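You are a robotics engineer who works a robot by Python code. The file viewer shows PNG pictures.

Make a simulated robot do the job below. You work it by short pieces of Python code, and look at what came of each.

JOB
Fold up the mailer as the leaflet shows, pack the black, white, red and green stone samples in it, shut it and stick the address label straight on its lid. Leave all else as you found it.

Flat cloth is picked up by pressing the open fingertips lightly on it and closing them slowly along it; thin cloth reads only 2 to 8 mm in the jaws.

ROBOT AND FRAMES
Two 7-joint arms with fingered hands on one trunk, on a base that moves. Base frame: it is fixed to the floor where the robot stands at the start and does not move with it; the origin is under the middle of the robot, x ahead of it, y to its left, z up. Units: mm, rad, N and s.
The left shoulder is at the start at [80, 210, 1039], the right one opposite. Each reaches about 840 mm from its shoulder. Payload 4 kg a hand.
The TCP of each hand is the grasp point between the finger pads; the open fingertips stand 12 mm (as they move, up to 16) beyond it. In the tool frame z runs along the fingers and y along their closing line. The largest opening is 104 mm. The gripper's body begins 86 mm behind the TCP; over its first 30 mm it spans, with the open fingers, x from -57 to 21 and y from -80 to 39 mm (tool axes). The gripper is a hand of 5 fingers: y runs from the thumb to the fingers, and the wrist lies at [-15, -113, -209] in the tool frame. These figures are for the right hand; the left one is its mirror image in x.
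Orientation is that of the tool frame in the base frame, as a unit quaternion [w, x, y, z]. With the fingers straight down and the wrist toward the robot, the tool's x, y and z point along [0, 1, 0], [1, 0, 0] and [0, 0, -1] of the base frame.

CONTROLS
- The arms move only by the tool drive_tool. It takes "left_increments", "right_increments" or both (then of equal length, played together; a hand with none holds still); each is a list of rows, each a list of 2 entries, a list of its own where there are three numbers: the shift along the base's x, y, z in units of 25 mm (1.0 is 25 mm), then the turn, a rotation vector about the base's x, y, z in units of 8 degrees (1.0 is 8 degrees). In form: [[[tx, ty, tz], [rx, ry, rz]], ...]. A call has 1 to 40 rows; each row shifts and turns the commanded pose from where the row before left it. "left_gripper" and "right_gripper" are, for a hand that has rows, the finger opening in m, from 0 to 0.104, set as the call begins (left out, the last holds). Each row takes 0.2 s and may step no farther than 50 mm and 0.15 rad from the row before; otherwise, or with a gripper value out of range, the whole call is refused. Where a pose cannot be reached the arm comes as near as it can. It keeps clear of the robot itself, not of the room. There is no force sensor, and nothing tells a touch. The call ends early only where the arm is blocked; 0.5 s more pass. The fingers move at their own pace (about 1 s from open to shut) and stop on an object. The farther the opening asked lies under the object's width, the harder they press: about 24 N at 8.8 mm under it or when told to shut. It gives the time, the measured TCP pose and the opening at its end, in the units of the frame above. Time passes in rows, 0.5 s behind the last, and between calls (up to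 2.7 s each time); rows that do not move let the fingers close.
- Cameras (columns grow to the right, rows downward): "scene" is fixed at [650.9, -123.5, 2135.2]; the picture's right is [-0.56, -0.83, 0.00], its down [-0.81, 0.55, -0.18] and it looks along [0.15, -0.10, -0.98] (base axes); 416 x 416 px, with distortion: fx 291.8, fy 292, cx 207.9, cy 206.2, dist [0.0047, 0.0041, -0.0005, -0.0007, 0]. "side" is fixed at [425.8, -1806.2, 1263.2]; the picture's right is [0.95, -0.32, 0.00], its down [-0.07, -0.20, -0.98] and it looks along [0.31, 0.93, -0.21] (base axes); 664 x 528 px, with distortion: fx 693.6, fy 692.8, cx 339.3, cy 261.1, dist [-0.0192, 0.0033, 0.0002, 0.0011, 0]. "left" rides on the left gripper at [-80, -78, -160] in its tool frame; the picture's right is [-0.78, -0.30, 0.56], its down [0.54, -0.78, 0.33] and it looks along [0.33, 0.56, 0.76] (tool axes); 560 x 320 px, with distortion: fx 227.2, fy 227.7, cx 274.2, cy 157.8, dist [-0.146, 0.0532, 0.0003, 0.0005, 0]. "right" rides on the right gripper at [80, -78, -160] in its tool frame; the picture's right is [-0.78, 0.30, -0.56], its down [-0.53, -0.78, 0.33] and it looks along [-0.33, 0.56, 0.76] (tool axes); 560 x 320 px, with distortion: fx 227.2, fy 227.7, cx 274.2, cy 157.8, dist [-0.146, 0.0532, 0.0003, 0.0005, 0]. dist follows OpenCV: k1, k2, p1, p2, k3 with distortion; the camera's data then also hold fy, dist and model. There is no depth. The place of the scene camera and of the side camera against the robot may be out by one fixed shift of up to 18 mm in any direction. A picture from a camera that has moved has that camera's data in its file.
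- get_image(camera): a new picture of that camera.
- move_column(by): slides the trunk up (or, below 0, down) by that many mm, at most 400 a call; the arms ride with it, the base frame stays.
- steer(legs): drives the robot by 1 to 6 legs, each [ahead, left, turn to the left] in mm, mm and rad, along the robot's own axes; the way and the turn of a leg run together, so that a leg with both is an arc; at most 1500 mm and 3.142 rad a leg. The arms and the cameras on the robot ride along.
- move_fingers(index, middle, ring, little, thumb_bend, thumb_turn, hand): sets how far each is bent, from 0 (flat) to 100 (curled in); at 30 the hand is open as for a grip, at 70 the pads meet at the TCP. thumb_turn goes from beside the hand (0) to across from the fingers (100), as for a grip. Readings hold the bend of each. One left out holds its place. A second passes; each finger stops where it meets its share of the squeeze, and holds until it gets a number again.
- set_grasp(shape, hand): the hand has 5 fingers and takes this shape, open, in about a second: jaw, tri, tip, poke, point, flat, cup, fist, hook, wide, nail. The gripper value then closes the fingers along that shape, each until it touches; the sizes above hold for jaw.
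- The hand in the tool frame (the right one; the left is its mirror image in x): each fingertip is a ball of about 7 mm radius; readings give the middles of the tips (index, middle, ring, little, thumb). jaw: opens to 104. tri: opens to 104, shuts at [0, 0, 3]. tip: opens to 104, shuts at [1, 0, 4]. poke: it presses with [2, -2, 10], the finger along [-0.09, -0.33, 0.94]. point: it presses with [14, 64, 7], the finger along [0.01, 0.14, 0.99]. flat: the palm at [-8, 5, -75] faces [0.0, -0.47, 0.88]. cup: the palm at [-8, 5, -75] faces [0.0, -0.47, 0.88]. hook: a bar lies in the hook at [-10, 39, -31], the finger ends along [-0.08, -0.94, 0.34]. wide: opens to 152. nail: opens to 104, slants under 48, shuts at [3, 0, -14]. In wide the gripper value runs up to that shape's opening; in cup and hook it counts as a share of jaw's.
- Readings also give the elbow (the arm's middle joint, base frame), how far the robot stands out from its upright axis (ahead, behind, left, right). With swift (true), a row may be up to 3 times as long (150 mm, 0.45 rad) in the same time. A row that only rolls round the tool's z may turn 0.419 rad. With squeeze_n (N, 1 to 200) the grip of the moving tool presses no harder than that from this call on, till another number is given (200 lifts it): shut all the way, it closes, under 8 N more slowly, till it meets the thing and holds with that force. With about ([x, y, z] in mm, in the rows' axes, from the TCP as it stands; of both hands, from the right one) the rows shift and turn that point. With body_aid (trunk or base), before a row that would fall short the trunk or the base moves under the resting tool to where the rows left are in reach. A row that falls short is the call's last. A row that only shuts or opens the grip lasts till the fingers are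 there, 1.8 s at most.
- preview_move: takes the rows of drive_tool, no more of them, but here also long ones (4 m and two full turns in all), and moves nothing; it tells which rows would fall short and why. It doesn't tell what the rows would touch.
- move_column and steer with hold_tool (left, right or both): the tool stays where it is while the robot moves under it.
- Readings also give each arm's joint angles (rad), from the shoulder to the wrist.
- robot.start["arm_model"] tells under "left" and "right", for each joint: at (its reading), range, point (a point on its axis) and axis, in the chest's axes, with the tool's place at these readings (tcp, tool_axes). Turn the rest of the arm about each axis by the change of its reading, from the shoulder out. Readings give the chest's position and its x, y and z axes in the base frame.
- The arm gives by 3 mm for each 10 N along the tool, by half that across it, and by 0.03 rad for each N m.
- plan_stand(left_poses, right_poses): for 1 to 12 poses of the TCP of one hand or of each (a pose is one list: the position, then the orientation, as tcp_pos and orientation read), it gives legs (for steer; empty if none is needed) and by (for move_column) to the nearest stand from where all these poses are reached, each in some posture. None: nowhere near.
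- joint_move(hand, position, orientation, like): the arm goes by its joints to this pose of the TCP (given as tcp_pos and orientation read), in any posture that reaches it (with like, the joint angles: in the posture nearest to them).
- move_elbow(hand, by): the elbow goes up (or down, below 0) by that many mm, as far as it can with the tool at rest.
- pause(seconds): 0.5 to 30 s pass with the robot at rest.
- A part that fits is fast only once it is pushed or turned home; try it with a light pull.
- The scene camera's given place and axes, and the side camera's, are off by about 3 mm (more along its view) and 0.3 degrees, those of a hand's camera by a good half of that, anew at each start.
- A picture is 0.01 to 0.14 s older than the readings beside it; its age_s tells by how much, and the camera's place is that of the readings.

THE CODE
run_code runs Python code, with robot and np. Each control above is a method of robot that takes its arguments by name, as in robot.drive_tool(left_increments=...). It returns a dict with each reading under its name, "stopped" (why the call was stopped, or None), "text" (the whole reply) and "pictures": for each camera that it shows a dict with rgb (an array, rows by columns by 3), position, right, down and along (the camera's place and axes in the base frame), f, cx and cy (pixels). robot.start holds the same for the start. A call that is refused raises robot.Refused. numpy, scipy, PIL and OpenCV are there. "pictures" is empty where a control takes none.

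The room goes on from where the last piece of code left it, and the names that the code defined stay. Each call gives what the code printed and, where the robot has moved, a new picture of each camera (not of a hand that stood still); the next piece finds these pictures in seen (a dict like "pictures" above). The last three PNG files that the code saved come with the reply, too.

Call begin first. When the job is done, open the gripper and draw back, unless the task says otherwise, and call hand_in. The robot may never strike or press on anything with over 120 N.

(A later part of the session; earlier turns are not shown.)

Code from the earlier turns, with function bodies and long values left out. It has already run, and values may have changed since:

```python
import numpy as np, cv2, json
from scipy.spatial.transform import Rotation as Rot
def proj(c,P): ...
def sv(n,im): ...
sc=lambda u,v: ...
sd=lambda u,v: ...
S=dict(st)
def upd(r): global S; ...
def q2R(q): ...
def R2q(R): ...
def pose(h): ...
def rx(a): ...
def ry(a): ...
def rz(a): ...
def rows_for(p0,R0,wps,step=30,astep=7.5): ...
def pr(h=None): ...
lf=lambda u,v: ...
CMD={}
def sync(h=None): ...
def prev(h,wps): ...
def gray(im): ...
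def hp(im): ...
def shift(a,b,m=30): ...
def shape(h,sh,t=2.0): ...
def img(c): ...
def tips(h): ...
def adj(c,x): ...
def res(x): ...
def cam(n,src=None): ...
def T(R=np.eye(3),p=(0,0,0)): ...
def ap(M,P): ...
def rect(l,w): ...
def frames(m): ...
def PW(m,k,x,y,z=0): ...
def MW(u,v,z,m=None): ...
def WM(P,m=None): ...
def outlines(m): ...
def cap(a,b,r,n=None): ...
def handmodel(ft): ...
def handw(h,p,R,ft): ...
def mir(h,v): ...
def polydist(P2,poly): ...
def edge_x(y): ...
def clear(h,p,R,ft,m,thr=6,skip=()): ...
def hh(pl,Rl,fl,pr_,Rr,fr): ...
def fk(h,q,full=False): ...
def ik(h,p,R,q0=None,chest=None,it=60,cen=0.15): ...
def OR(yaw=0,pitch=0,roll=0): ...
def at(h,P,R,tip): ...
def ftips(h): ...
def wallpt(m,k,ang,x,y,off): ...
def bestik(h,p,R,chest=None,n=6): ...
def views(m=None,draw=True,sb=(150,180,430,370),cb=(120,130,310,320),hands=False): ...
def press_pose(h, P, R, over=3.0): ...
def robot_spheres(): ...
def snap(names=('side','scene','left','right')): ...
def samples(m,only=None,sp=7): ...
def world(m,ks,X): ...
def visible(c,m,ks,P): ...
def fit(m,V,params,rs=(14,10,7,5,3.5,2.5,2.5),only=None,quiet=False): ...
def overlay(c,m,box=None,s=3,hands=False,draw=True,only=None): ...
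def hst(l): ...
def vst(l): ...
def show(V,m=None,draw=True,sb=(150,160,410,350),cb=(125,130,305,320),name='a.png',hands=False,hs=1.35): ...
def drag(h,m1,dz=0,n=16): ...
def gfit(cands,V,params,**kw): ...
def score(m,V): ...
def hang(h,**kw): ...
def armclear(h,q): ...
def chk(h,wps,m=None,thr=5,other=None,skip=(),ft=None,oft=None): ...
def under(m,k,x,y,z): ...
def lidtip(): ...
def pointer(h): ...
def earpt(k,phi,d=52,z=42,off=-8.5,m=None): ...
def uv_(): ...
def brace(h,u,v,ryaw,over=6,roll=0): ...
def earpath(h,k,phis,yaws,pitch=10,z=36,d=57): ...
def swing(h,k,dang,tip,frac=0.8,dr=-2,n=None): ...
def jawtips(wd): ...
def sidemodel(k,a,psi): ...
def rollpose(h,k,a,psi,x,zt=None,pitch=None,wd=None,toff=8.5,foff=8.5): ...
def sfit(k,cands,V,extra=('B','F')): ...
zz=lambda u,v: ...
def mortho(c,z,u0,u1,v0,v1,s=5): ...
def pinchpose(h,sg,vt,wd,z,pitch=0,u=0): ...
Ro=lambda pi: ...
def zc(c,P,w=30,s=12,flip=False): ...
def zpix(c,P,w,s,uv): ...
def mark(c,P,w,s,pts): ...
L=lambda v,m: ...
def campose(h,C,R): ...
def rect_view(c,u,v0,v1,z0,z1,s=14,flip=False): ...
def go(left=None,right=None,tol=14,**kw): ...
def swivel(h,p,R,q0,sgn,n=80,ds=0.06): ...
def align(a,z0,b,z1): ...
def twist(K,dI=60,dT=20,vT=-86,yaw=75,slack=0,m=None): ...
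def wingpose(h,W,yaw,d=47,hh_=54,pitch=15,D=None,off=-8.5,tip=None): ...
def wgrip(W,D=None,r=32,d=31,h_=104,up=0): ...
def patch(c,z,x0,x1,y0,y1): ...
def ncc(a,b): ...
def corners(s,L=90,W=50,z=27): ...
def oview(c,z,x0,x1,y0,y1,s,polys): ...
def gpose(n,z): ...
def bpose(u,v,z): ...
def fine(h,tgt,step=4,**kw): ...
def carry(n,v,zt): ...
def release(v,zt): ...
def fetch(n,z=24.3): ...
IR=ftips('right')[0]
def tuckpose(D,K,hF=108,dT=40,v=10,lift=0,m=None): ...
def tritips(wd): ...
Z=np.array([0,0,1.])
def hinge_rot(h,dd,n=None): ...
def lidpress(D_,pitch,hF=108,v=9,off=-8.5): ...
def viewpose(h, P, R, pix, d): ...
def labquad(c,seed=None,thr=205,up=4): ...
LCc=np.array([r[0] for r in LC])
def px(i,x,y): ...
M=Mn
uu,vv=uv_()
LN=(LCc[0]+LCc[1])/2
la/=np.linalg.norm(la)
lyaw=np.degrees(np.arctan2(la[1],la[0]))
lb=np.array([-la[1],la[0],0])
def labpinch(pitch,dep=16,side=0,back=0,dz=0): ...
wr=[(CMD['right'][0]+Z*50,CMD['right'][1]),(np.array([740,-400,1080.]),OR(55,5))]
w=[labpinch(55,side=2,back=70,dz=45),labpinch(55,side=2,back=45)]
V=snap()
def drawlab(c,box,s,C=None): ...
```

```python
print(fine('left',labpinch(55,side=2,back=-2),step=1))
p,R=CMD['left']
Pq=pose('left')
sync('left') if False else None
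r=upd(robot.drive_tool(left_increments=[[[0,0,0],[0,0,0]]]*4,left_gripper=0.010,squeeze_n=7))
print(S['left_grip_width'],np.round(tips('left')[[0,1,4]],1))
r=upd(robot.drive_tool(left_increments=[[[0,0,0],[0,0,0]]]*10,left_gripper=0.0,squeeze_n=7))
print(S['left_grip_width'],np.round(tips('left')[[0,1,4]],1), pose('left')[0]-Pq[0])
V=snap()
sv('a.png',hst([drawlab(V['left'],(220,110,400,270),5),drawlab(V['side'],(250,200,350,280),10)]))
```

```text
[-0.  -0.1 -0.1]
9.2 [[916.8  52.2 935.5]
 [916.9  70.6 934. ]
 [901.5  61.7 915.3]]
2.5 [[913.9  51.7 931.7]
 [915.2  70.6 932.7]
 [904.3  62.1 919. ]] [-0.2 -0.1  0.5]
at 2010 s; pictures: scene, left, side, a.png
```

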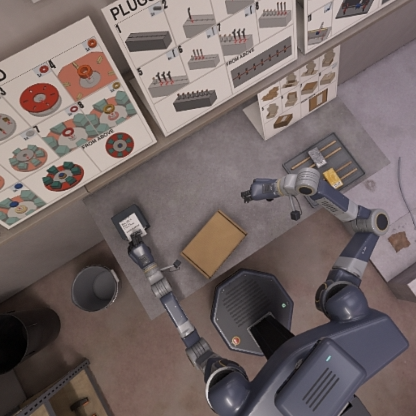

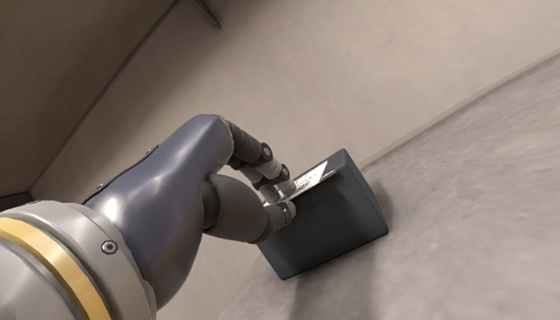

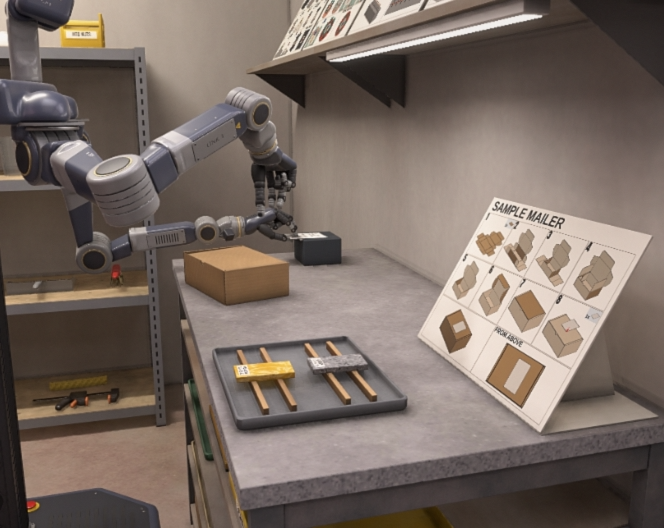

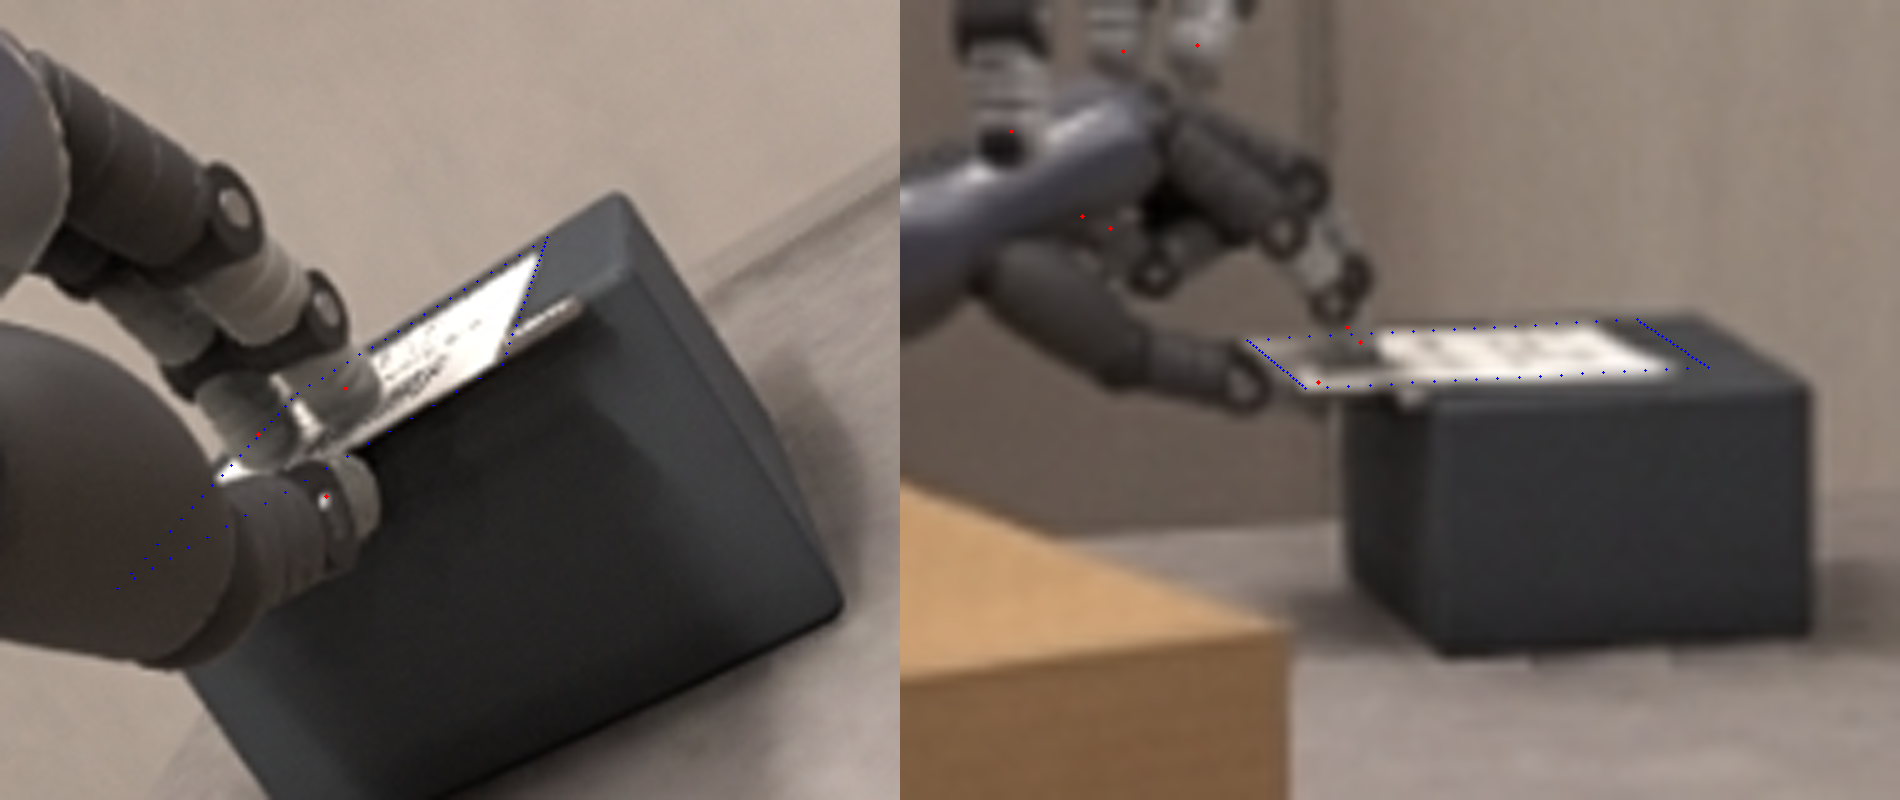

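```python
p,R=CMD['left']
go(left=[(p+Z*12-la*4,R)],step=1.5,hold=2)
print(S['left_grip_width'],np.round(ftips('left')[[0,1,4]],1))
V=snap()
sv('a.png',hst([drawlab(V['left'],(220,110,400,270),5),drawlab(V['side'],(250,200,350,280),10)]))
```

```text
1.5 [[ 9.6  7.5  4.1]
 [-8.7  8.5  4. ]
 [ 0.1 -7.4  3. ]]
at 2012 s; pictures: scene, left, side, a.png
```

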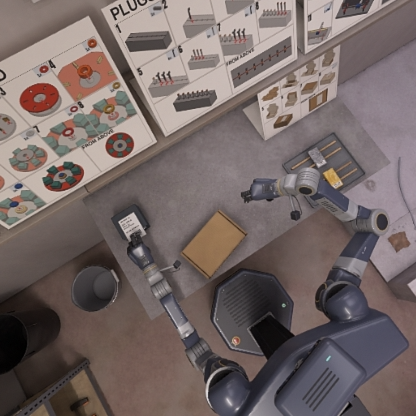

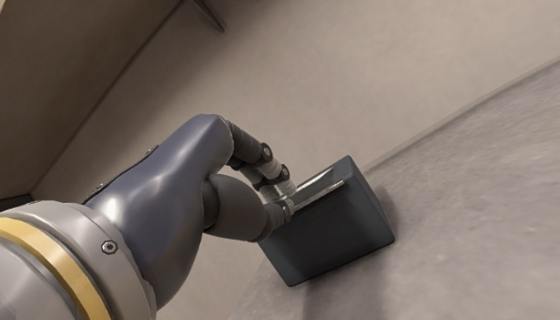

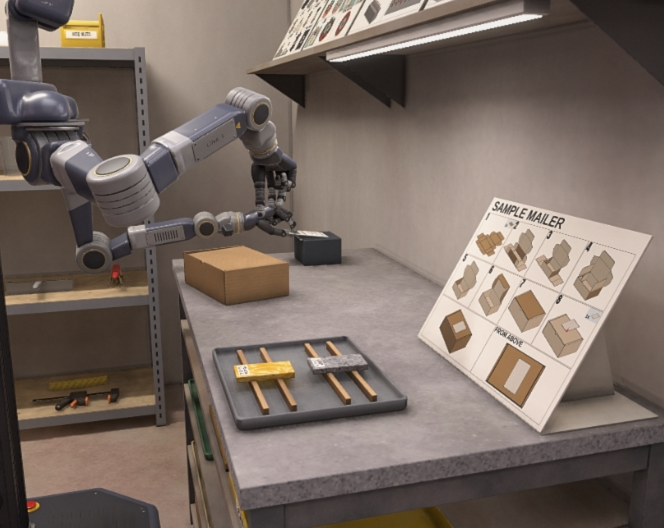

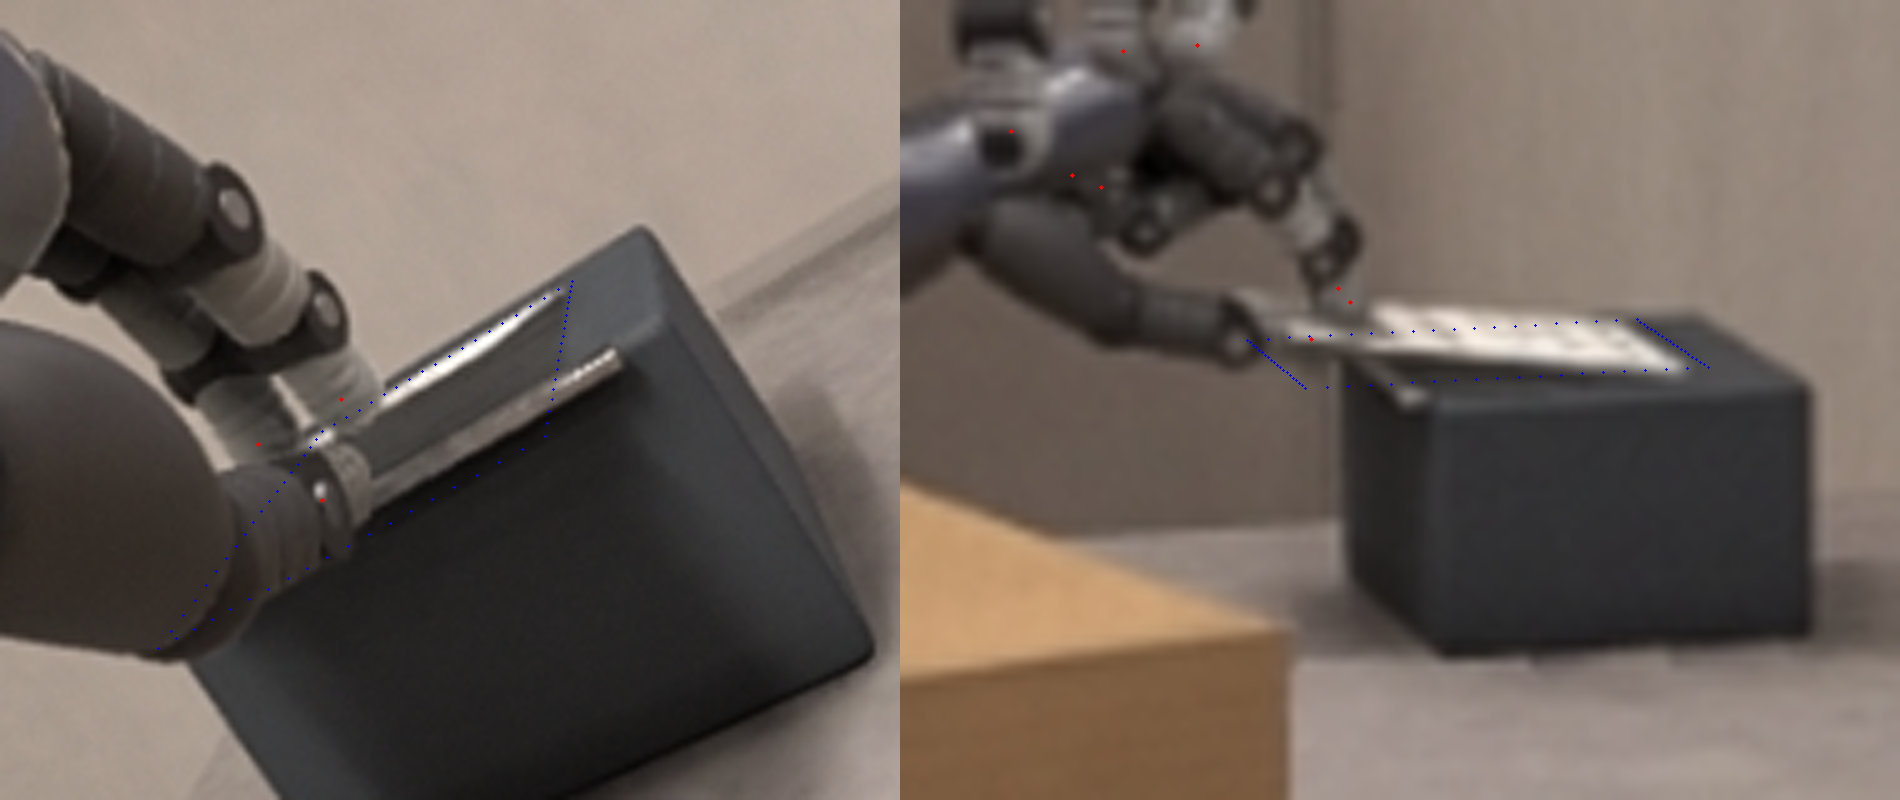

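```python
p,R=CMD['left']
go(left=[(p+Z*35-la*3,R)],step=3,hold=2)
Va=snap()
go(left=[(p+Z*80-la*10,R)],step=4,hold=3)
print(S['left_grip_width'],np.round(ftips('left')[[0,1,4]],1))
V=snap()
sv('a.png',vst([hst([drawlab(v['left'],(220,110,400,270),4),drawlab(v['side'],(250,170,350,270),7)]) for v in (Va,V)]))
```

```text
0.0 [[ 7.7  5.4  3.9]
 [-8.3  5.7  3.1]
 [-0.1 -5.7  1.4]]
at 2018 s; pictures: scene, left, side, a.png
```

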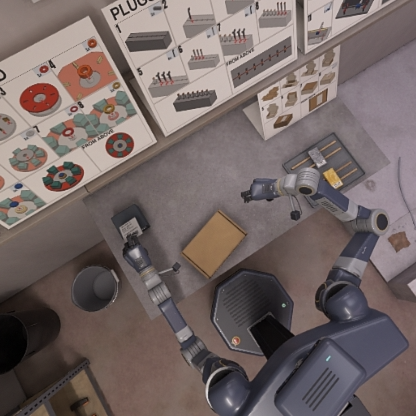

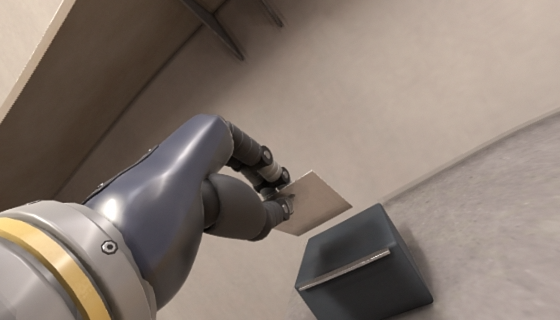

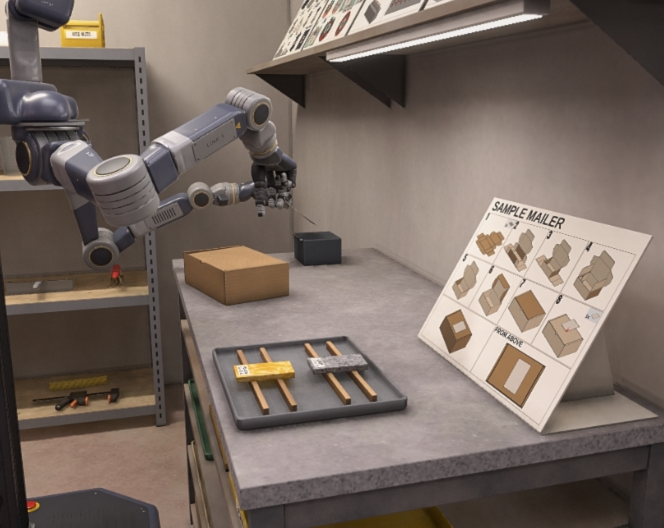

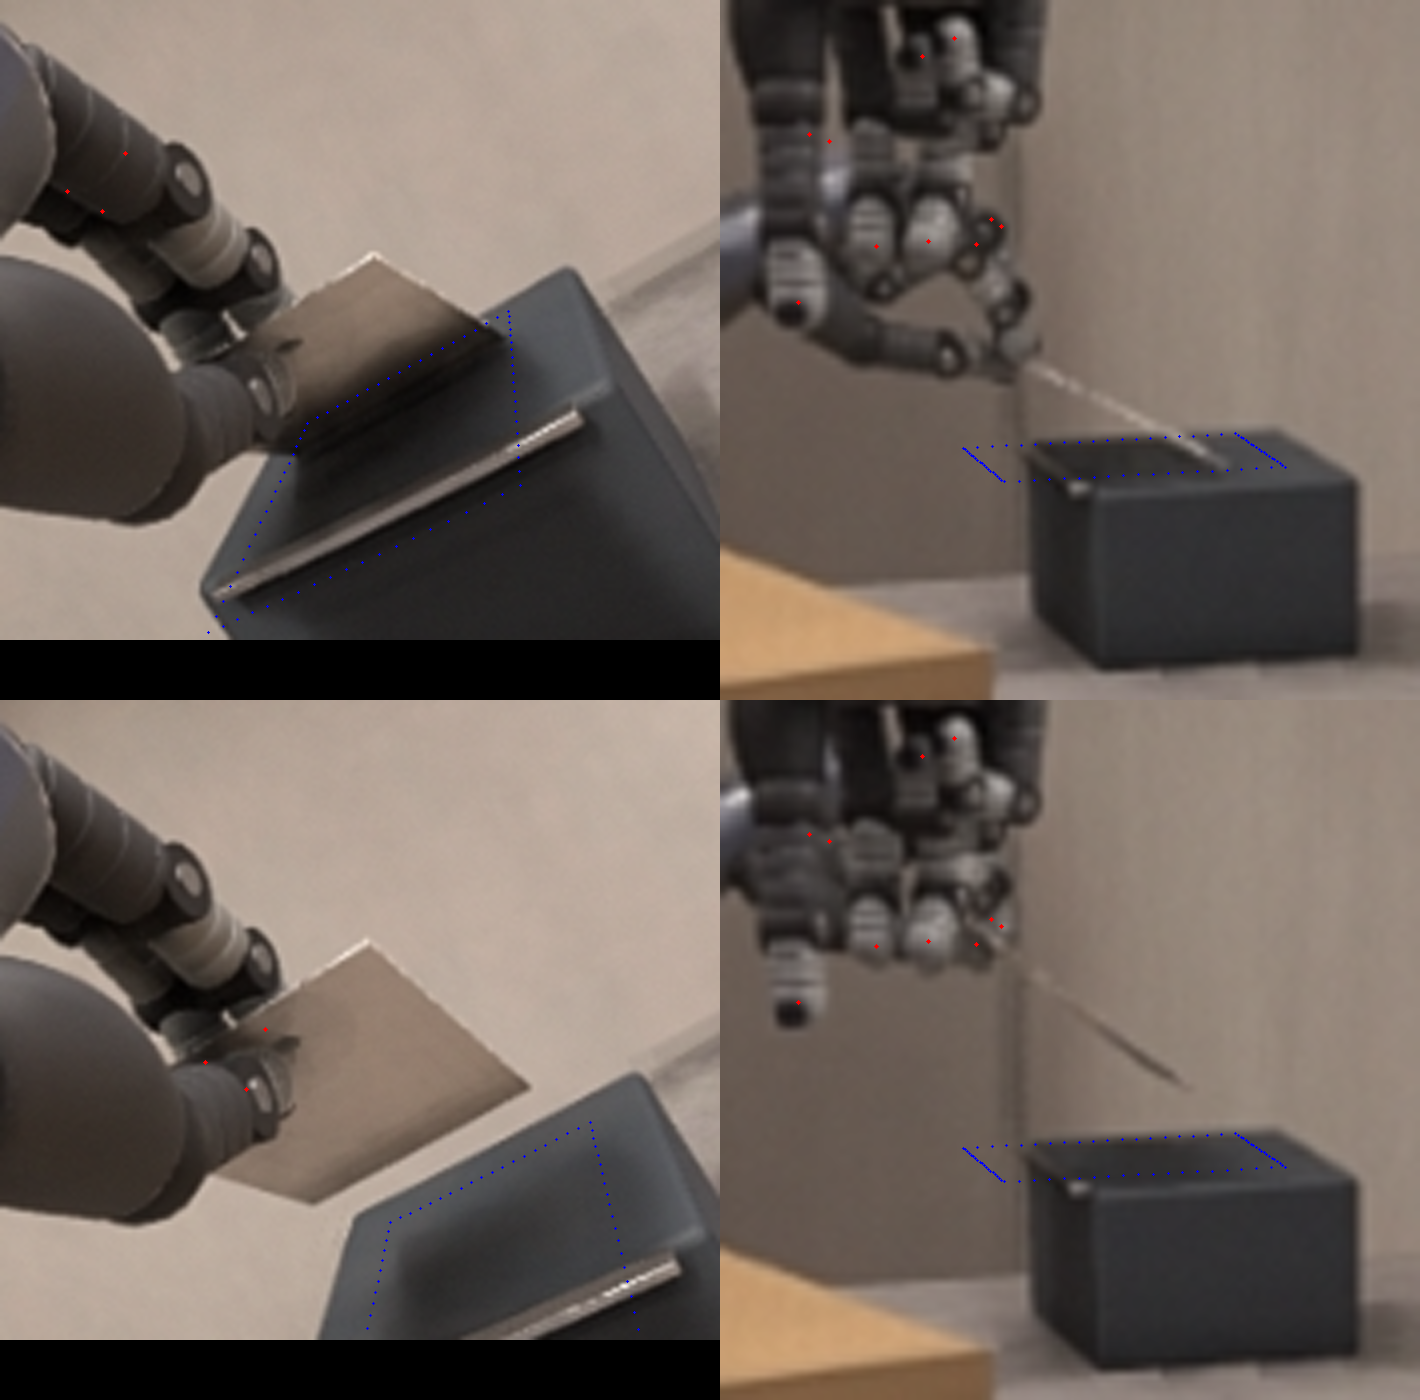

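```python
from scipy.optimize import least_squares
LW,LL=76.2,114.6
# label frame: origin near-edge middle, a=toward far, b=left, n=up (print side)
def labcorn(o,Rl): return np.array([o+Rl@np.array(k) for k in ((0,LW/2,0),(0,-LW/2,0),(LL,-LW/2,0),(LL,LW/2,0))])
def ptline(c,A_,B_,q):
    ts=np.linspace(0,1,30); P=np.array([np.ravel(proj(c,A_*(1-t)+B_*t)) for t in ts]); j=np.argmin(np.linalg.norm(P-q,axis=1)); j=min(max(j,1),28)
    d=P[j+1]-P[j-1]; d/=np.linalg.norm(d); return (q-P[j])@np.array([-d[1],d[0]])
pL,RL=pose('left'); c=V['left']
Rl0=np.column_stack([RL[:,2],RL[:,0],RL[:,1]]); print(np.linalg.det(Rl0))
o0=pL+RL@np.array([-2,0,3.3-16])
def res(x):
    o=o0+Rl0@x[:3]; Rl=Rl0@Rot.from_rotvec(x[3:]/100).as_matrix(); C=labcorn(o,Rl)
    r=[*(np.ravel(proj(c,C[1]))-[311.6,169.6]),*(np.ravel(proj(c,C[2]))-[352.1,206.1]),*(np.ravel(proj(c,C[3]))-[298.4,235.6]),ptline(c,C[0],C[3],np.array([274.1,228.4])),ptline(c,C[0],C[1],np.array([276.1,190.1]))]
    r.append(0.7*((pL+RL@np.array([0,0,3]))-o)@Rl[:,2]); return np.array(r)
s=least_squares(res,np.zeros(6)); print(np.round(s.x,1),np.round(s.fun,1),'deg',np.round(np.degrees(s.x[3:]/100),1))
o=o0+Rl0@s.x[:3]; Rl=Rl0@Rot.from_rotvec(s.x[3:]/100).as_matrix(); print(np.round(labcorn(o,Rl),1))
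sv('a.png',hst([drawlab(V['left'],(220,110,400,270),5,labcorn(o,Rl)),drawlab(V['side'],(250,170,350,270),8,labcorn(o,Rl)),drawlab(V['scene'],(105,195,165,255),10,labcorn(o,Rl))]))
print(S['robot x, y, heading'])
```

```text
1.0000000000000007
[-1.6 -1.   1.4 -2.4  6.6  4.4] [-0.4 -0.5  0.5  0.1 -0.6  0.   0.2 -0.8 -0.1] deg [-1.4  3.8  2.5]
[[ 881.4   97.4 1029.5]
 [ 882.3   21.2 1028.9]
 [ 971.7   22.7  957.3]
 [ 970.9   98.9  957.9]]
[240.4, -182.0, 0.0]
at 2018 s; pictures: none, as the robot has not moved
```

```python
oT=RL.T@(o-pL); RT=RL.T@Rl   # label in the tool frame
def lidz(u): return 79.5-(80-u)*np.tan(np.radians(1.5))
TGT=(0,-22)
def placepose(tilt,pitch=55,dz=0,dyaw=0,du=0,dv=0):
    # pinch point (tool (0,0,3)) such that the far edge lies at its place with label tilted by tilt
    pin=RT.T@(np.array([0,0,3.])-oT)   # pinch in label frame
    Lp=LL-pin[0]
    P=MW(TGT[0]+LL/2-Lp*np.cos(np.radians(tilt))+du,TGT[1]+pin[1]+dv,lidz(57)+Lp*np.sin(np.radians(tilt))+dz)
    return at('left',P,OR(M['h']+dyaw,pitch),np.array([0,0,3.]))
print(np.round(RT.T@(np.array([0,0,3.])-oT),1))
PL=[placepose(38,dz=40),placepose(38),placepose(12),placepose(12,du=-60,dz=10)]
def rp(u,v,dz,yaw,pitch): return at('right',MW(u,v,lidz(u)+7+dz),OR(M['h']+yaw,pitch),IR)
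b0=np.array([240.4,-182,0])
for bx,by in [(100,-330),(60,-330),(60,-400),(20,-380),(100,-400)]:
    sh=b0-np.array([bx,by,0]); out=[]
    for t in PL:
        r=ik('left',t[0]+sh,t[1]); out.append(r)
    print(bx,by)
    chk('left',[(t[0]+sh,t[1]) for t in PL],dict(M,x=M['x']+sh[0],y=M['y']+sh[1]),thr=0)
    chk('right',[(t[0]+sh,t[1]) for t in [rp(47,-22,30,70,-20),rp(47,-22,0,70,-20),rp(-45,-22,0,70,-20)]],dict(M,x=M['x']+sh[0],y=M['y']+sh[1]),thr=0)
```

```text
[17.5  2.3 -0.2]
100 -330
0 [ 822.  -63. 1031.] ik 0.0 0.72 arm 105 hh 164 {}
1 [822. -63. 991.] ik 0.0 0.79 arm 91 hh 175 {}
2 [804. -68. 952.] ik 0.0 0.83 arm 71 hh 193 {}
3 [746. -84. 962.] ik 0.0 0.69 arm 101 hh 211 {}
0 [ 891. -144.  979.] ik 227.7 0.0 arm 294 hh 123 {}
1 [ 891. -144.  949.] ik 233.8 0.0 arm 284 hh 126 {'D:index': -1.5, 'D:middle': -0.2}
2 [ 802. -169.  946.] ik 0.0 0.53 arm 224 hh 104 {'D:index': -1.5, 'D:middle': -0.2}
60 -330
0 [ 862.  -63. 1031.] ik 0.0 0.86 arm 88 hh 149 {}
1 [862. -63. 991.] ik 0.0 0.92 arm 75 hh 161 {}
2 [844. -68. 952.] ik 0.0 0.96 arm 59 hh 178 {}
3 [786. -84. 962.] ik 0.0 0.79 arm 85 hh 186 {}
0 [ 931. -144.  979.] ik 425.7 0.0 arm 303 hh 129 {}
1 [ 931. -144.  949.] ik 415.7 0.0 arm 295 hh 128 {'D:index': -1.5, 'D:middle': -0.2}
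2 [ 842. -169.  946.] ik 0.0 0.53 arm 240 hh 133 {'D:index': -1.5, 'D:middle': -0.2}
60 -400
0 [ 862.    7. 1031.] ik 0.0 0.77 arm 94 hh 216 {}
1 [862.   7. 991.] ik 0.0 0.84 arm 79 hh 225 {}
2 [844.   2. 952.] ik 0.0 0.87 arm 61 hh 238 {}
3 [786. -14. 962.] ik 0.0 0.68 arm 88 hh 241 {}
0 [931. -74. 979.] ik 533.1 0.0 arm 310 hh 62 {}
1 [931. -74. 949.] ik 521.2 0.0 arm 302 hh 61 {'D:index': -1.5, 'D:middle': -0.2}
2 [842. -99. 946.] ik 0.0 0.19 arm 254 hh 81 {'D:index': -1.5, 'D:middle': -0.2}
20 -380
0 [ 902.  -13. 1031.] ik 0.0 0.94 arm 79 hh 191 {}
1 [902. -13. 991.] ik 0.0 1.01 arm 66 hh 201 {}
2 [884. -18. 952.] ik 0.0 1.03 arm 51 hh 213 {}
3 [826. -34. 962.] ik 0.0 0.83 arm 73 hh 208 {}
0 [971. -94. 979.] ik 640.2 0.0 arm 314 hh 99 {}
1 [971. -94. 949.] ik 626.4 0.0 arm 308 hh 97 {'D:index': -1.5, 'D:middle': -0.2}
2 [ 882. -119.  946.] ik 172.2 0.0 arm 278 hh 101 {'D:index': -1.5, 'D:middle': -0.2}
100 -400
0 [ 822.    7. 1031.] ik 0.0 0.63 arm 112 hh 227 {}
1 [822.   7. 991.] ik 0.0 0.7 arm 95 hh 236 {}
2 [804.   2. 952.] ik 0.0 0.74 arm 74 hh 250 {}
3 [746. -14. 962.] ik 0.0 0.57 arm 101 hh 261 {}
0 [891. -74. 979.] ik 372.9 0.0 arm 302 hh 54 {}
1 [891. -74. 949.] ik 364.5 0.0 arm 293 hh 56 {'D:index': -1.5, 'D:middle': -0.2}
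2 [802. -99. 946.] ik 0.0 0.58 arm 237 hh 66 {'D:index': -1.5, 'D:middle': -0.2}
at 2018 s; pictures: none, as the robot has not moved
```

```python
for bx,by in [(150,-250),(130,-290),(110,-250)]:
    sh=b0-np.array([bx,by,0]); Ms=dict(M,x=M['x']+sh[0],y=M['y']+sh[1])
    print('==',bx,by)
    chk('left',[(t[0]+sh,t[1]) for t in PL],Ms,thr=0)
    for yaw,pit in [(55,-12),(70,-8),(45,-15)]:
        print(yaw,pit)
        chk('right',[(t[0]+sh,t[1]) for t in [rp(47,-22,0,yaw,pit)]],Ms,thr=10,ft=np.array([IR,[-9.6,-7.2,-56.9],[-24.6,-9.9,-62.3],[-37,-9.1,-67.4],[16.7,30.1,-27]]),other=(PL[2][0]+sh,PL[2][1]))
```

```text
== 150 -250
0 [ 772. -143. 1031.] ik 0.0 0.73 arm 114 hh 137 {}
1 [ 772. -143.  991.] ik 0.0 0.8 arm 105 hh 146 {}
2 [ 754. -148.  952.] ik 0.0 0.81 arm 88 hh 174 {}
3 [ 696. -164.  962.] ik 0.0 0.66 arm 125 hh 195 {}
55 -12
0 [ 816. -222.  935.] ik 0.0 0.73 arm 217 hh 43 {'D:index': 0.5}
70 -8
0 [ 841. -225.  928.] ik 0.0 0.66 arm 211 hh 59 {'D:index': 0.5}
45 -15
0 [ 800. -217.  940.] ik 0.0 0.73 arm 225 hh (32.0, 'index', 'thumb') {'D:index': 0.5}
== 130 -290
0 [ 792. -103. 1031.] ik 0.0 0.71 arm 113 hh 150 {}
1 [ 792. -103.  991.] ik 0.0 0.78 arm 100 hh 158 {}
2 [ 774. -108.  952.] ik 0.0 0.83 arm 81 hh 182 {}
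3 [ 716. -124.  962.] ik 0.0 0.71 arm 114 hh 210 {}
55 -12
0 [ 836. -182.  935.] ik 0.0 0.74 arm 224 hh 43 {'D:index': 0.5}
70 -8
0 [ 861. -185.  928.] ik 0.0 0.55 arm 220 hh 59 {'D:index': 0.5}
45 -15
0 [ 820. -177.  940.] ik 0.0 0.73 arm 233 hh (32.0, 'index', 'thumb') {'D:index': 0.5}
== 110 -250
0 [ 812. -143. 1031.] ik 0.0 0.81 arm 98 hh 107 {}
1 [ 812. -143.  991.] ik 0.0 0.87 arm 87 hh 118 {}
2 [ 794. -148.  952.] ik 0.0 0.87 arm 72 hh 146 {}
3 [ 736. -164.  962.] ik 0.0 0.73 arm 104 hh 177 {}
55 -12
0 [ 856. -222.  935.] ik 0.0 0.71 arm 224 hh 43 {'D:index': 0.5}
70 -8
0 [ 881. -225.  928.] ik 0.0 0.42 arm 225 hh 59 {'D:index': 0.5}
45 -15
0 [ 840. -217.  940.] ik 0.0 0.72 arm 232 hh (32.0, 'index', 'thumb') {'D:index': 0.5}
at 2018 s; pictures: none, as the robot has not moved
```

```python
p,R=CMD['left']; go(left=[(p+Z*25,R)],step=8)
r=upd(robot.steer(legs=[[-90,-68,0]])); print(r['stopped'],S['robot x, y, heading']); sync()
upd(robot.set_grasp(shape='point',hand='right')); upd(robot.pause(seconds=3)); upd(robot.move_fingers(hand='right',index=2)); upd(robot.pause(seconds=1.5)); sync('right')
print(np.round(ftips('right'),1)); pr()
wl=[(PL[0][0]+Z*10+vv*100,PL[0][1]),PL[0]]
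wr=[rp(47,-150,90,68,-10)]
print(prev('left',wl)[:80]); print(prev('right',wr)[:80])
V=snap(); Mn=gfit([M],V,['x','y','h'])
```

```text
left err [ 0.5 -1.8  1.1] 0.2
None [147.6, -248.1, -0.001]
[[ 10.8  94.9 -21.4]
 [-10.3  -7.5 -57. ]
 [-25.1  -9.6 -62.6]
 [-37.1  -9.7 -66.4]
 [ 17.6  31.6 -26.9]]
left tcp [ 802.8   -5.6 1044.6] z [0.82, -0.03, -0.57] y [0.57, -0.02, 0.82] w 0.0 elb [308.8, 56.5, 915.1] q [0.76, 0.47, -0.77, 1.73, 0.17, -0.44, 0.17]
right tcp [ 648.9 -469.8 1078.5] z [0.05, 0.07, -1.0] y [0.57, 0.82, 0.08] w 49.4 elb [351.7, -728.1, 1151.7] q [1.09, 1.47, -1.14, 1.62, 1.79, -1.34, -0.44]
t 2028.9
every row is in reach
left fingertips at the last pose, as now bent (base frame)
every row is in reach
right fingertips at the last pose, as now bent (base frame
best 0.911 {'x': 696.7, 'y': -186.9, 'h': 15.5}
at 2029 s; pictures: scene, right, left, side
```

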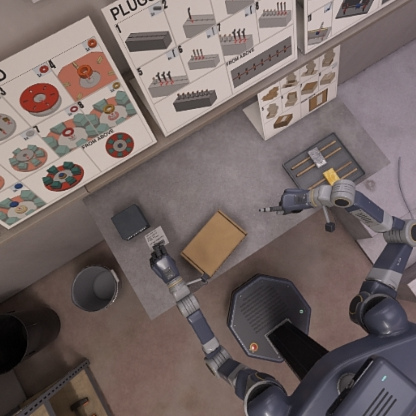

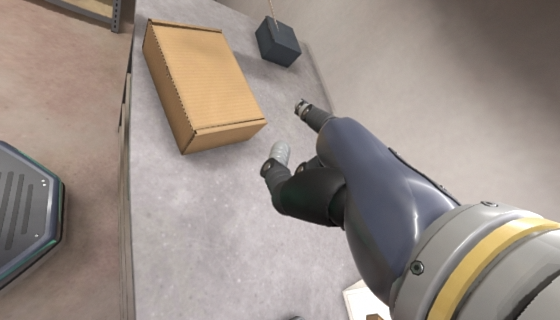

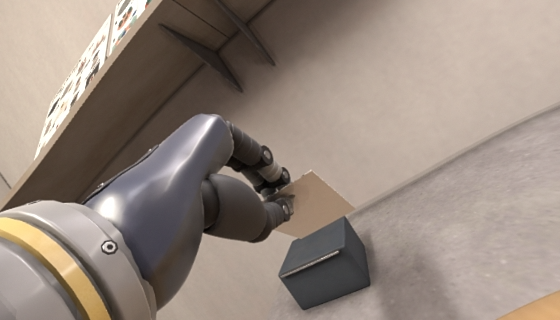

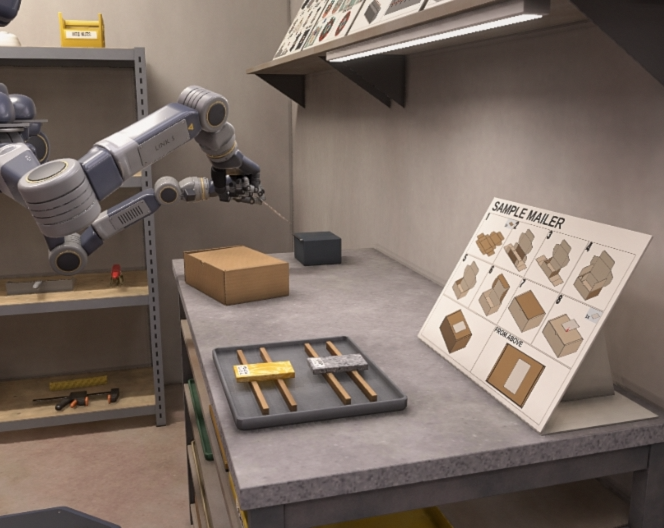

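```python
M=Mn; uu,vv=uv_()
hov=placepose(38,dz=25)
go(left=[(hov[0]+Z*25+vv*100,hov[1]),(hov[0]+Z*20,hov[1])],step=15,astep=3)
print(fine('left',hov,step=5))
go(right=[rp(60,-110,55,68,-10)],step=15,hold=3)
V=snap()
def labnow():
    p,R=pose('left'); return labcorn(p+R@oT,R@RT)
def drawq(c,box,s,Cs,cols=((0,0,255),(255,0,0),(0,160,0))):
    im=np.ascontiguousarray(np.array(overlay(c,M,box=box,s=s,draw=False,hands=False)))
    for C,col in zip(Cs,cols):
        for i in range(4):
            for t in np.linspace(0,1,20):
                q=np.ravel(proj(c,C[i]*(1-t)+C[(i+1)%4]*t)); cv2.circle(im,(int((q[0]-box[0]+.5)*s),int((q[1]-box[1]+.5)*s)),1,col,-1)
    return im
def tgtq(): return np.array([MW(TGT[0]+a,TGT[1]+b,lidz(a)) for a,b in ((-LL/2,LW/2),(-LL/2,-LW/2),(LL/2,-LW/2),(LL/2,LW/2))])
Cs=[labnow(),tgtq()]
sv('a.png',vst([hst([drawq(V['left'],(220,130,440,320),4,Cs),drawq(V['right'],(130,0,350,190),4,Cs)]),hst([drawq(V['side'],(175,195,300,310),6,Cs),drawq(V['scene'],(170,200,260,290),8,Cs)])]))
```

```text
left err [-0.7 -2.6  1.8] 0.3
[ 0.1 -0.8  0. ]
at 2038 s; pictures: scene, right, left, side, a.png
```

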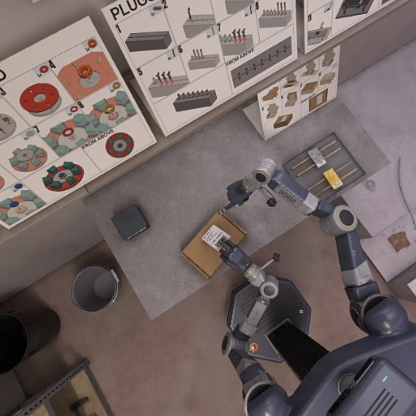

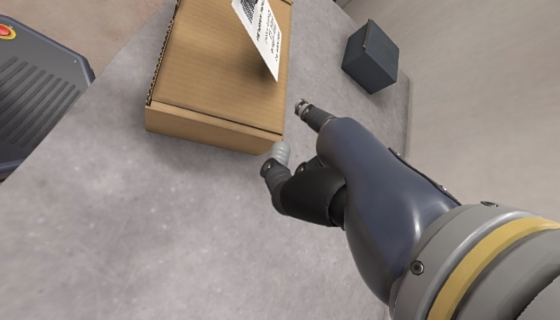

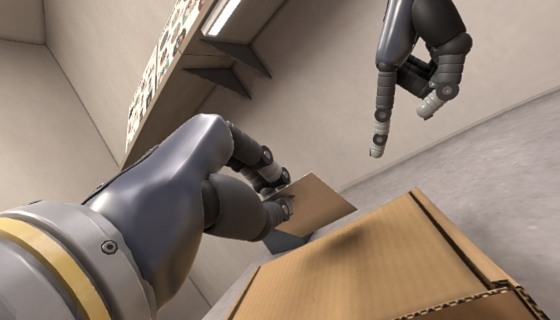

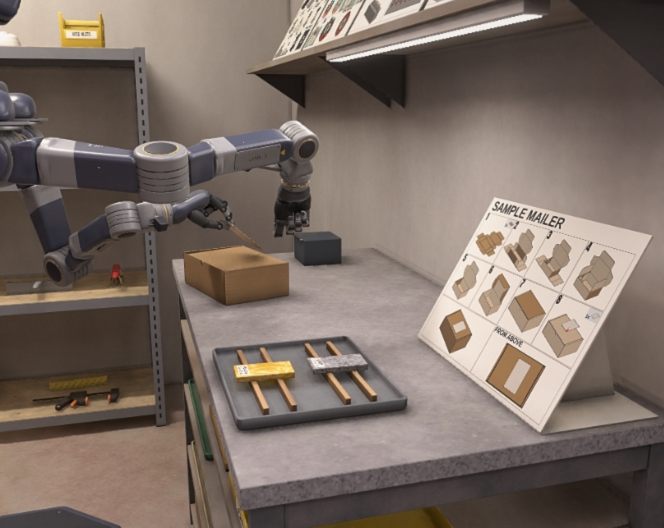

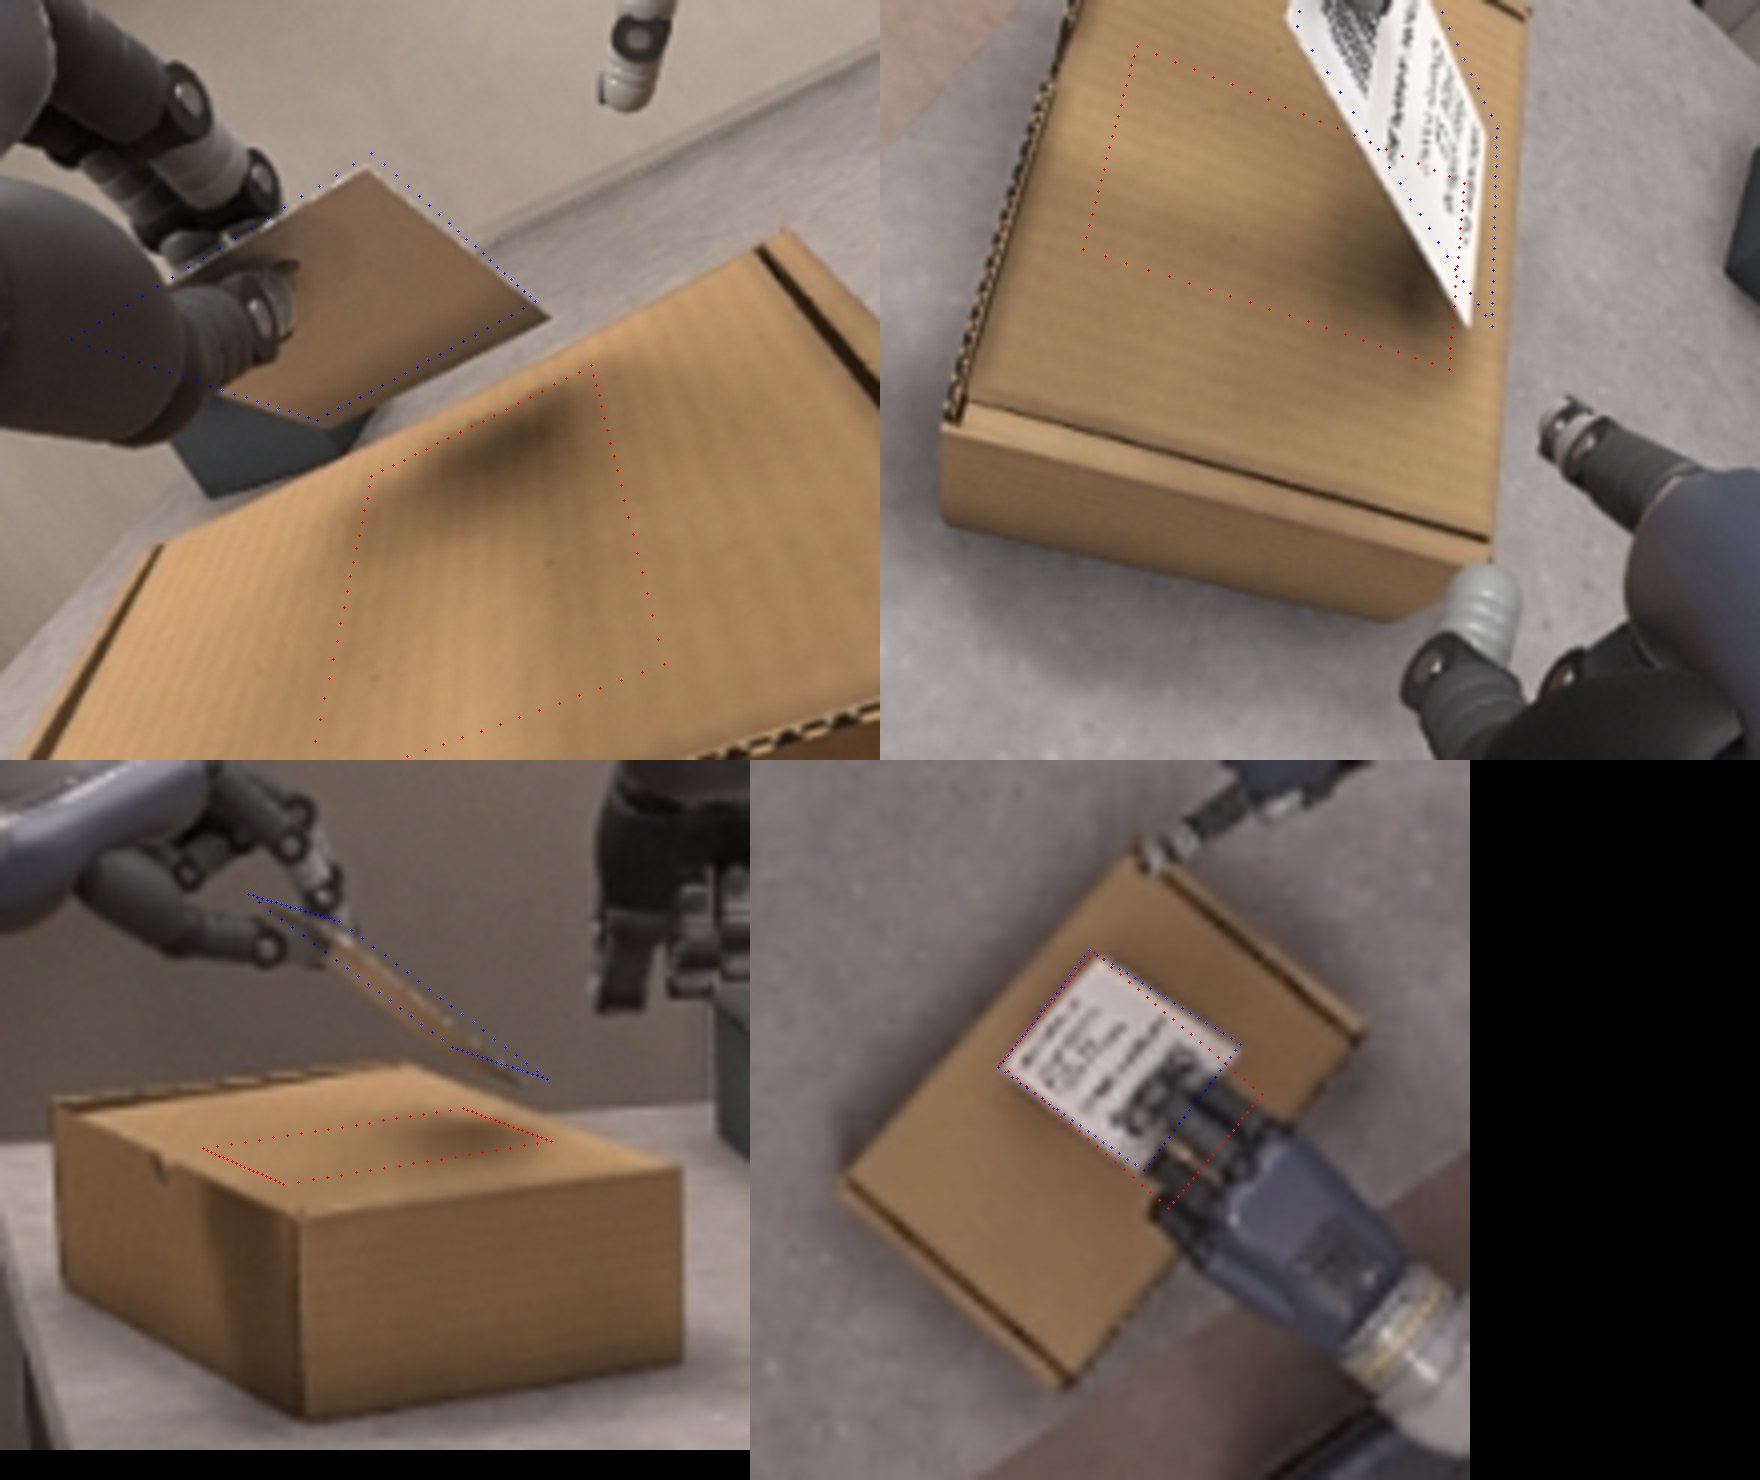

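```python
def labfit(V,pts,lines,o0,Rl0,pin=True):
    pL,RL=pose('left')
    def res(x):
        o=o0+Rl0@x[:3]; Rl=Rl0@Rot.from_rotvec(x[3:]/100).as_matrix(); C=labcorn(o,Rl); r=[]
        for n,i,q in pts: r+=list(np.ravel(proj(V[n],C[i]))-q)
        for n,i,j,q in lines: r.append(ptline(V[n],C[i],C[j],np.array(q)))
        if pin: r.append(0.3*((pL+RL@np.array([0,0,3]))-o)@Rl[:,2])
        return np.array(r)
    s=least_squares(res,np.zeros(6)); print(np.round(s.x[:3],1),np.round(np.degrees(s.x[3:]/100),1),np.round(s.fun,1))
    return o0+Rl0@s.x[:3],Rl0@Rot.from_rotvec(s.x[3:]/100).as_matrix()
pL,RL=pose('left')
o,Rl=labfit(V,[('left',1,(310.8,171.5)),('left',2,(357.3,209.3)),('left',3,(300.8,237.3)),('right',1,(231,4)),('right',2,(277,81.5)),('right',3,(281,33.3))],[('left',0,3,(274,228.8)),('left',0,1,(262.5,199.5)),('right',0,3,(265.5,-.5))],pL+RL@oT,RL@RT)
oT=RL.T@(o-pL); RT=RL.T@Rl
Mn=gfit([M],V,['x','y','h','D']); 
C=labcorn(o,Rl); print(np.round([WM(c_,Mn) for c_ in C],1))
e=WM(C[3],Mn)-WM(C[2],Mn); print('far edge yaw',np.degrees(np.arctan2(-e[0],e[1])),'roll',np.degrees(np.arctan2(e[2],e[1])))
print('pinch in label',np.round(RT.T@(np.array([0,0,3.])-oT),1))
sv('a.png',hst([overlay(V['left'],Mn,box=(220,130,560,320),s=3),overlay(V['right'],Mn,box=(130,0,350,190),s=3)]))
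```

```text
[-0.2  1.9 -1.2] [ 1.8  2.2 -1.5] [-0.1 -0.5 -0.7  0.   0.2  0.3 -0.3  0.  -0.2  0.6 -0.2  0.   0.1 -0.5  0.9  0.5]
best 0.867 {'x': 697.2, 'y': -188.6, 'h': 15.1, 'D': 91.7}
[[-34.2  18.4 175.1]
 [-33.4 -57.8 173.9]
 [ 53.2 -55.7  98.9]
 [ 52.4  20.5 100.1]]
far edge yaw 0.5798414441124332 roll 0.9634279724386248
pinch in label [17.7  0.9  1.7]
at 2038 s; pictures: a.png
```

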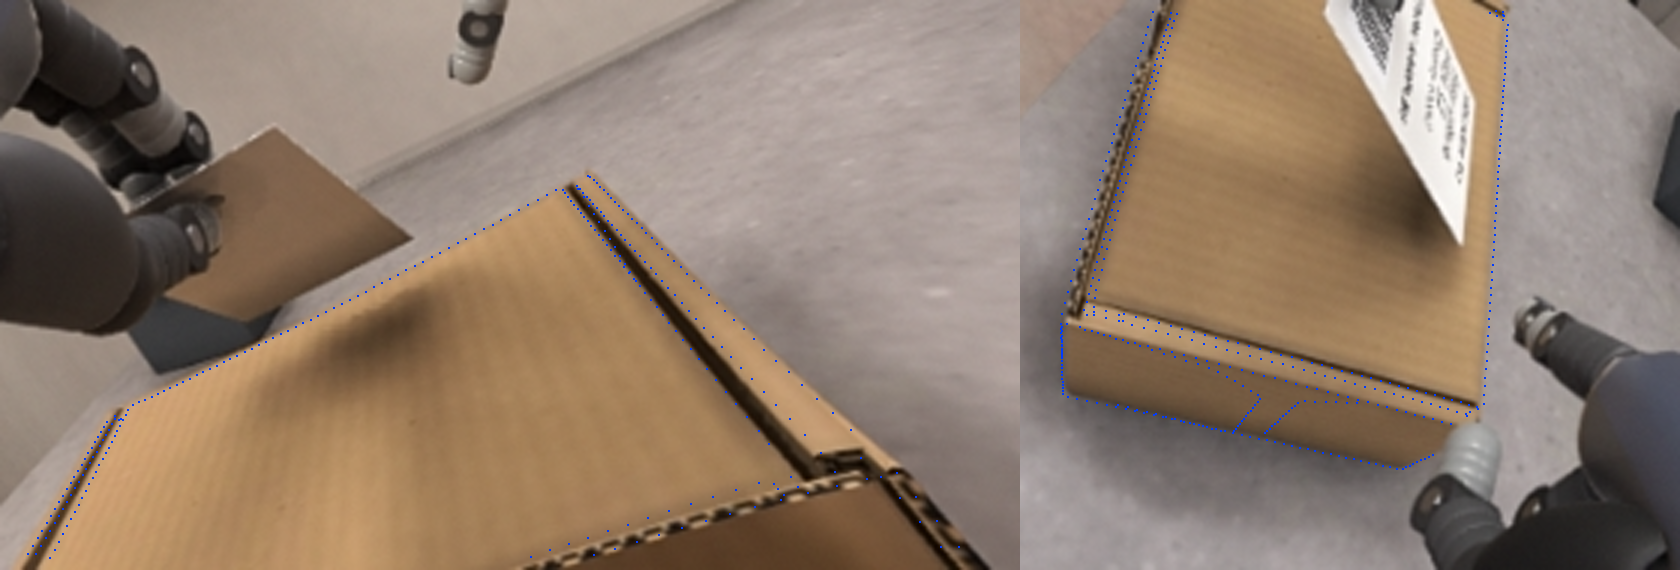

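```python
M=dict(Mn,x=697.0,y=-188.0,h=15.2); uu,vv=uv_()
RH=OR(M['h']-0.7,55)
pinL=RT.T@(np.array([0,0,3.])-oT); Lp=LL-pinL[0]
farT=oT+RT@np.array([LL,0,0])
FAR=MW(LL/2,-22,lidz(57)+0.3)
t0=at('left',FAR+Z*3,RH,farT)
print(fine('left',t0,step=3))
pin0=t0[0]+RH@np.array([0,0,3.])-Z*3; d=pin0-FAR; tl0=np.degrees(np.arcsin(d[2]/np.linalg.norm(d))); Lq=np.linalg.norm(d); dh=d*[1,1,0]; dh/=np.linalg.norm(dh); print(tl0,Lq,dh@uu,dh@vv)
def arc(tl): return at('left',FAR+Lq*(dh*np.cos(np.radians(tl))+Z*np.sin(np.radians(tl))),RH,np.array([0,0,3.]))
go(left=[arc(a) for a in np.arange(tl0,26,-3)],step=2.5,hold=2)
print(pose('left')[0]-CMD['left'][0],np.round([WM(t_) for t_ in tips('left')[[0,1,4]]],1))
V=snap(); Cs=[tgtq()]
def quad4(V,Cs): return vst([hst([drawq(V['left'],(220,100,440,290),4,Cs),drawq(V['right'],(130,0,350,190),4,Cs)]),hst([drawq(V['side'],(175,195,300,310),6,Cs),drawq(V['scene'],(170,200,260,290),8,Cs)])])
sv('a.png',quad4(V,Cs))
```

```text
[0.2 0.5 0.5]
41.961305642633725 96.91955549267682 -0.999753337651916 0.022209544208544017
[ 0.3 -1.1  0.8] [[-25.4 -29.  127.9]
 [-25.2 -12.3 128.1]
 [-32.9 -20.  119.2]]
at 2043 s; pictures: scene, left, side, a.png
```

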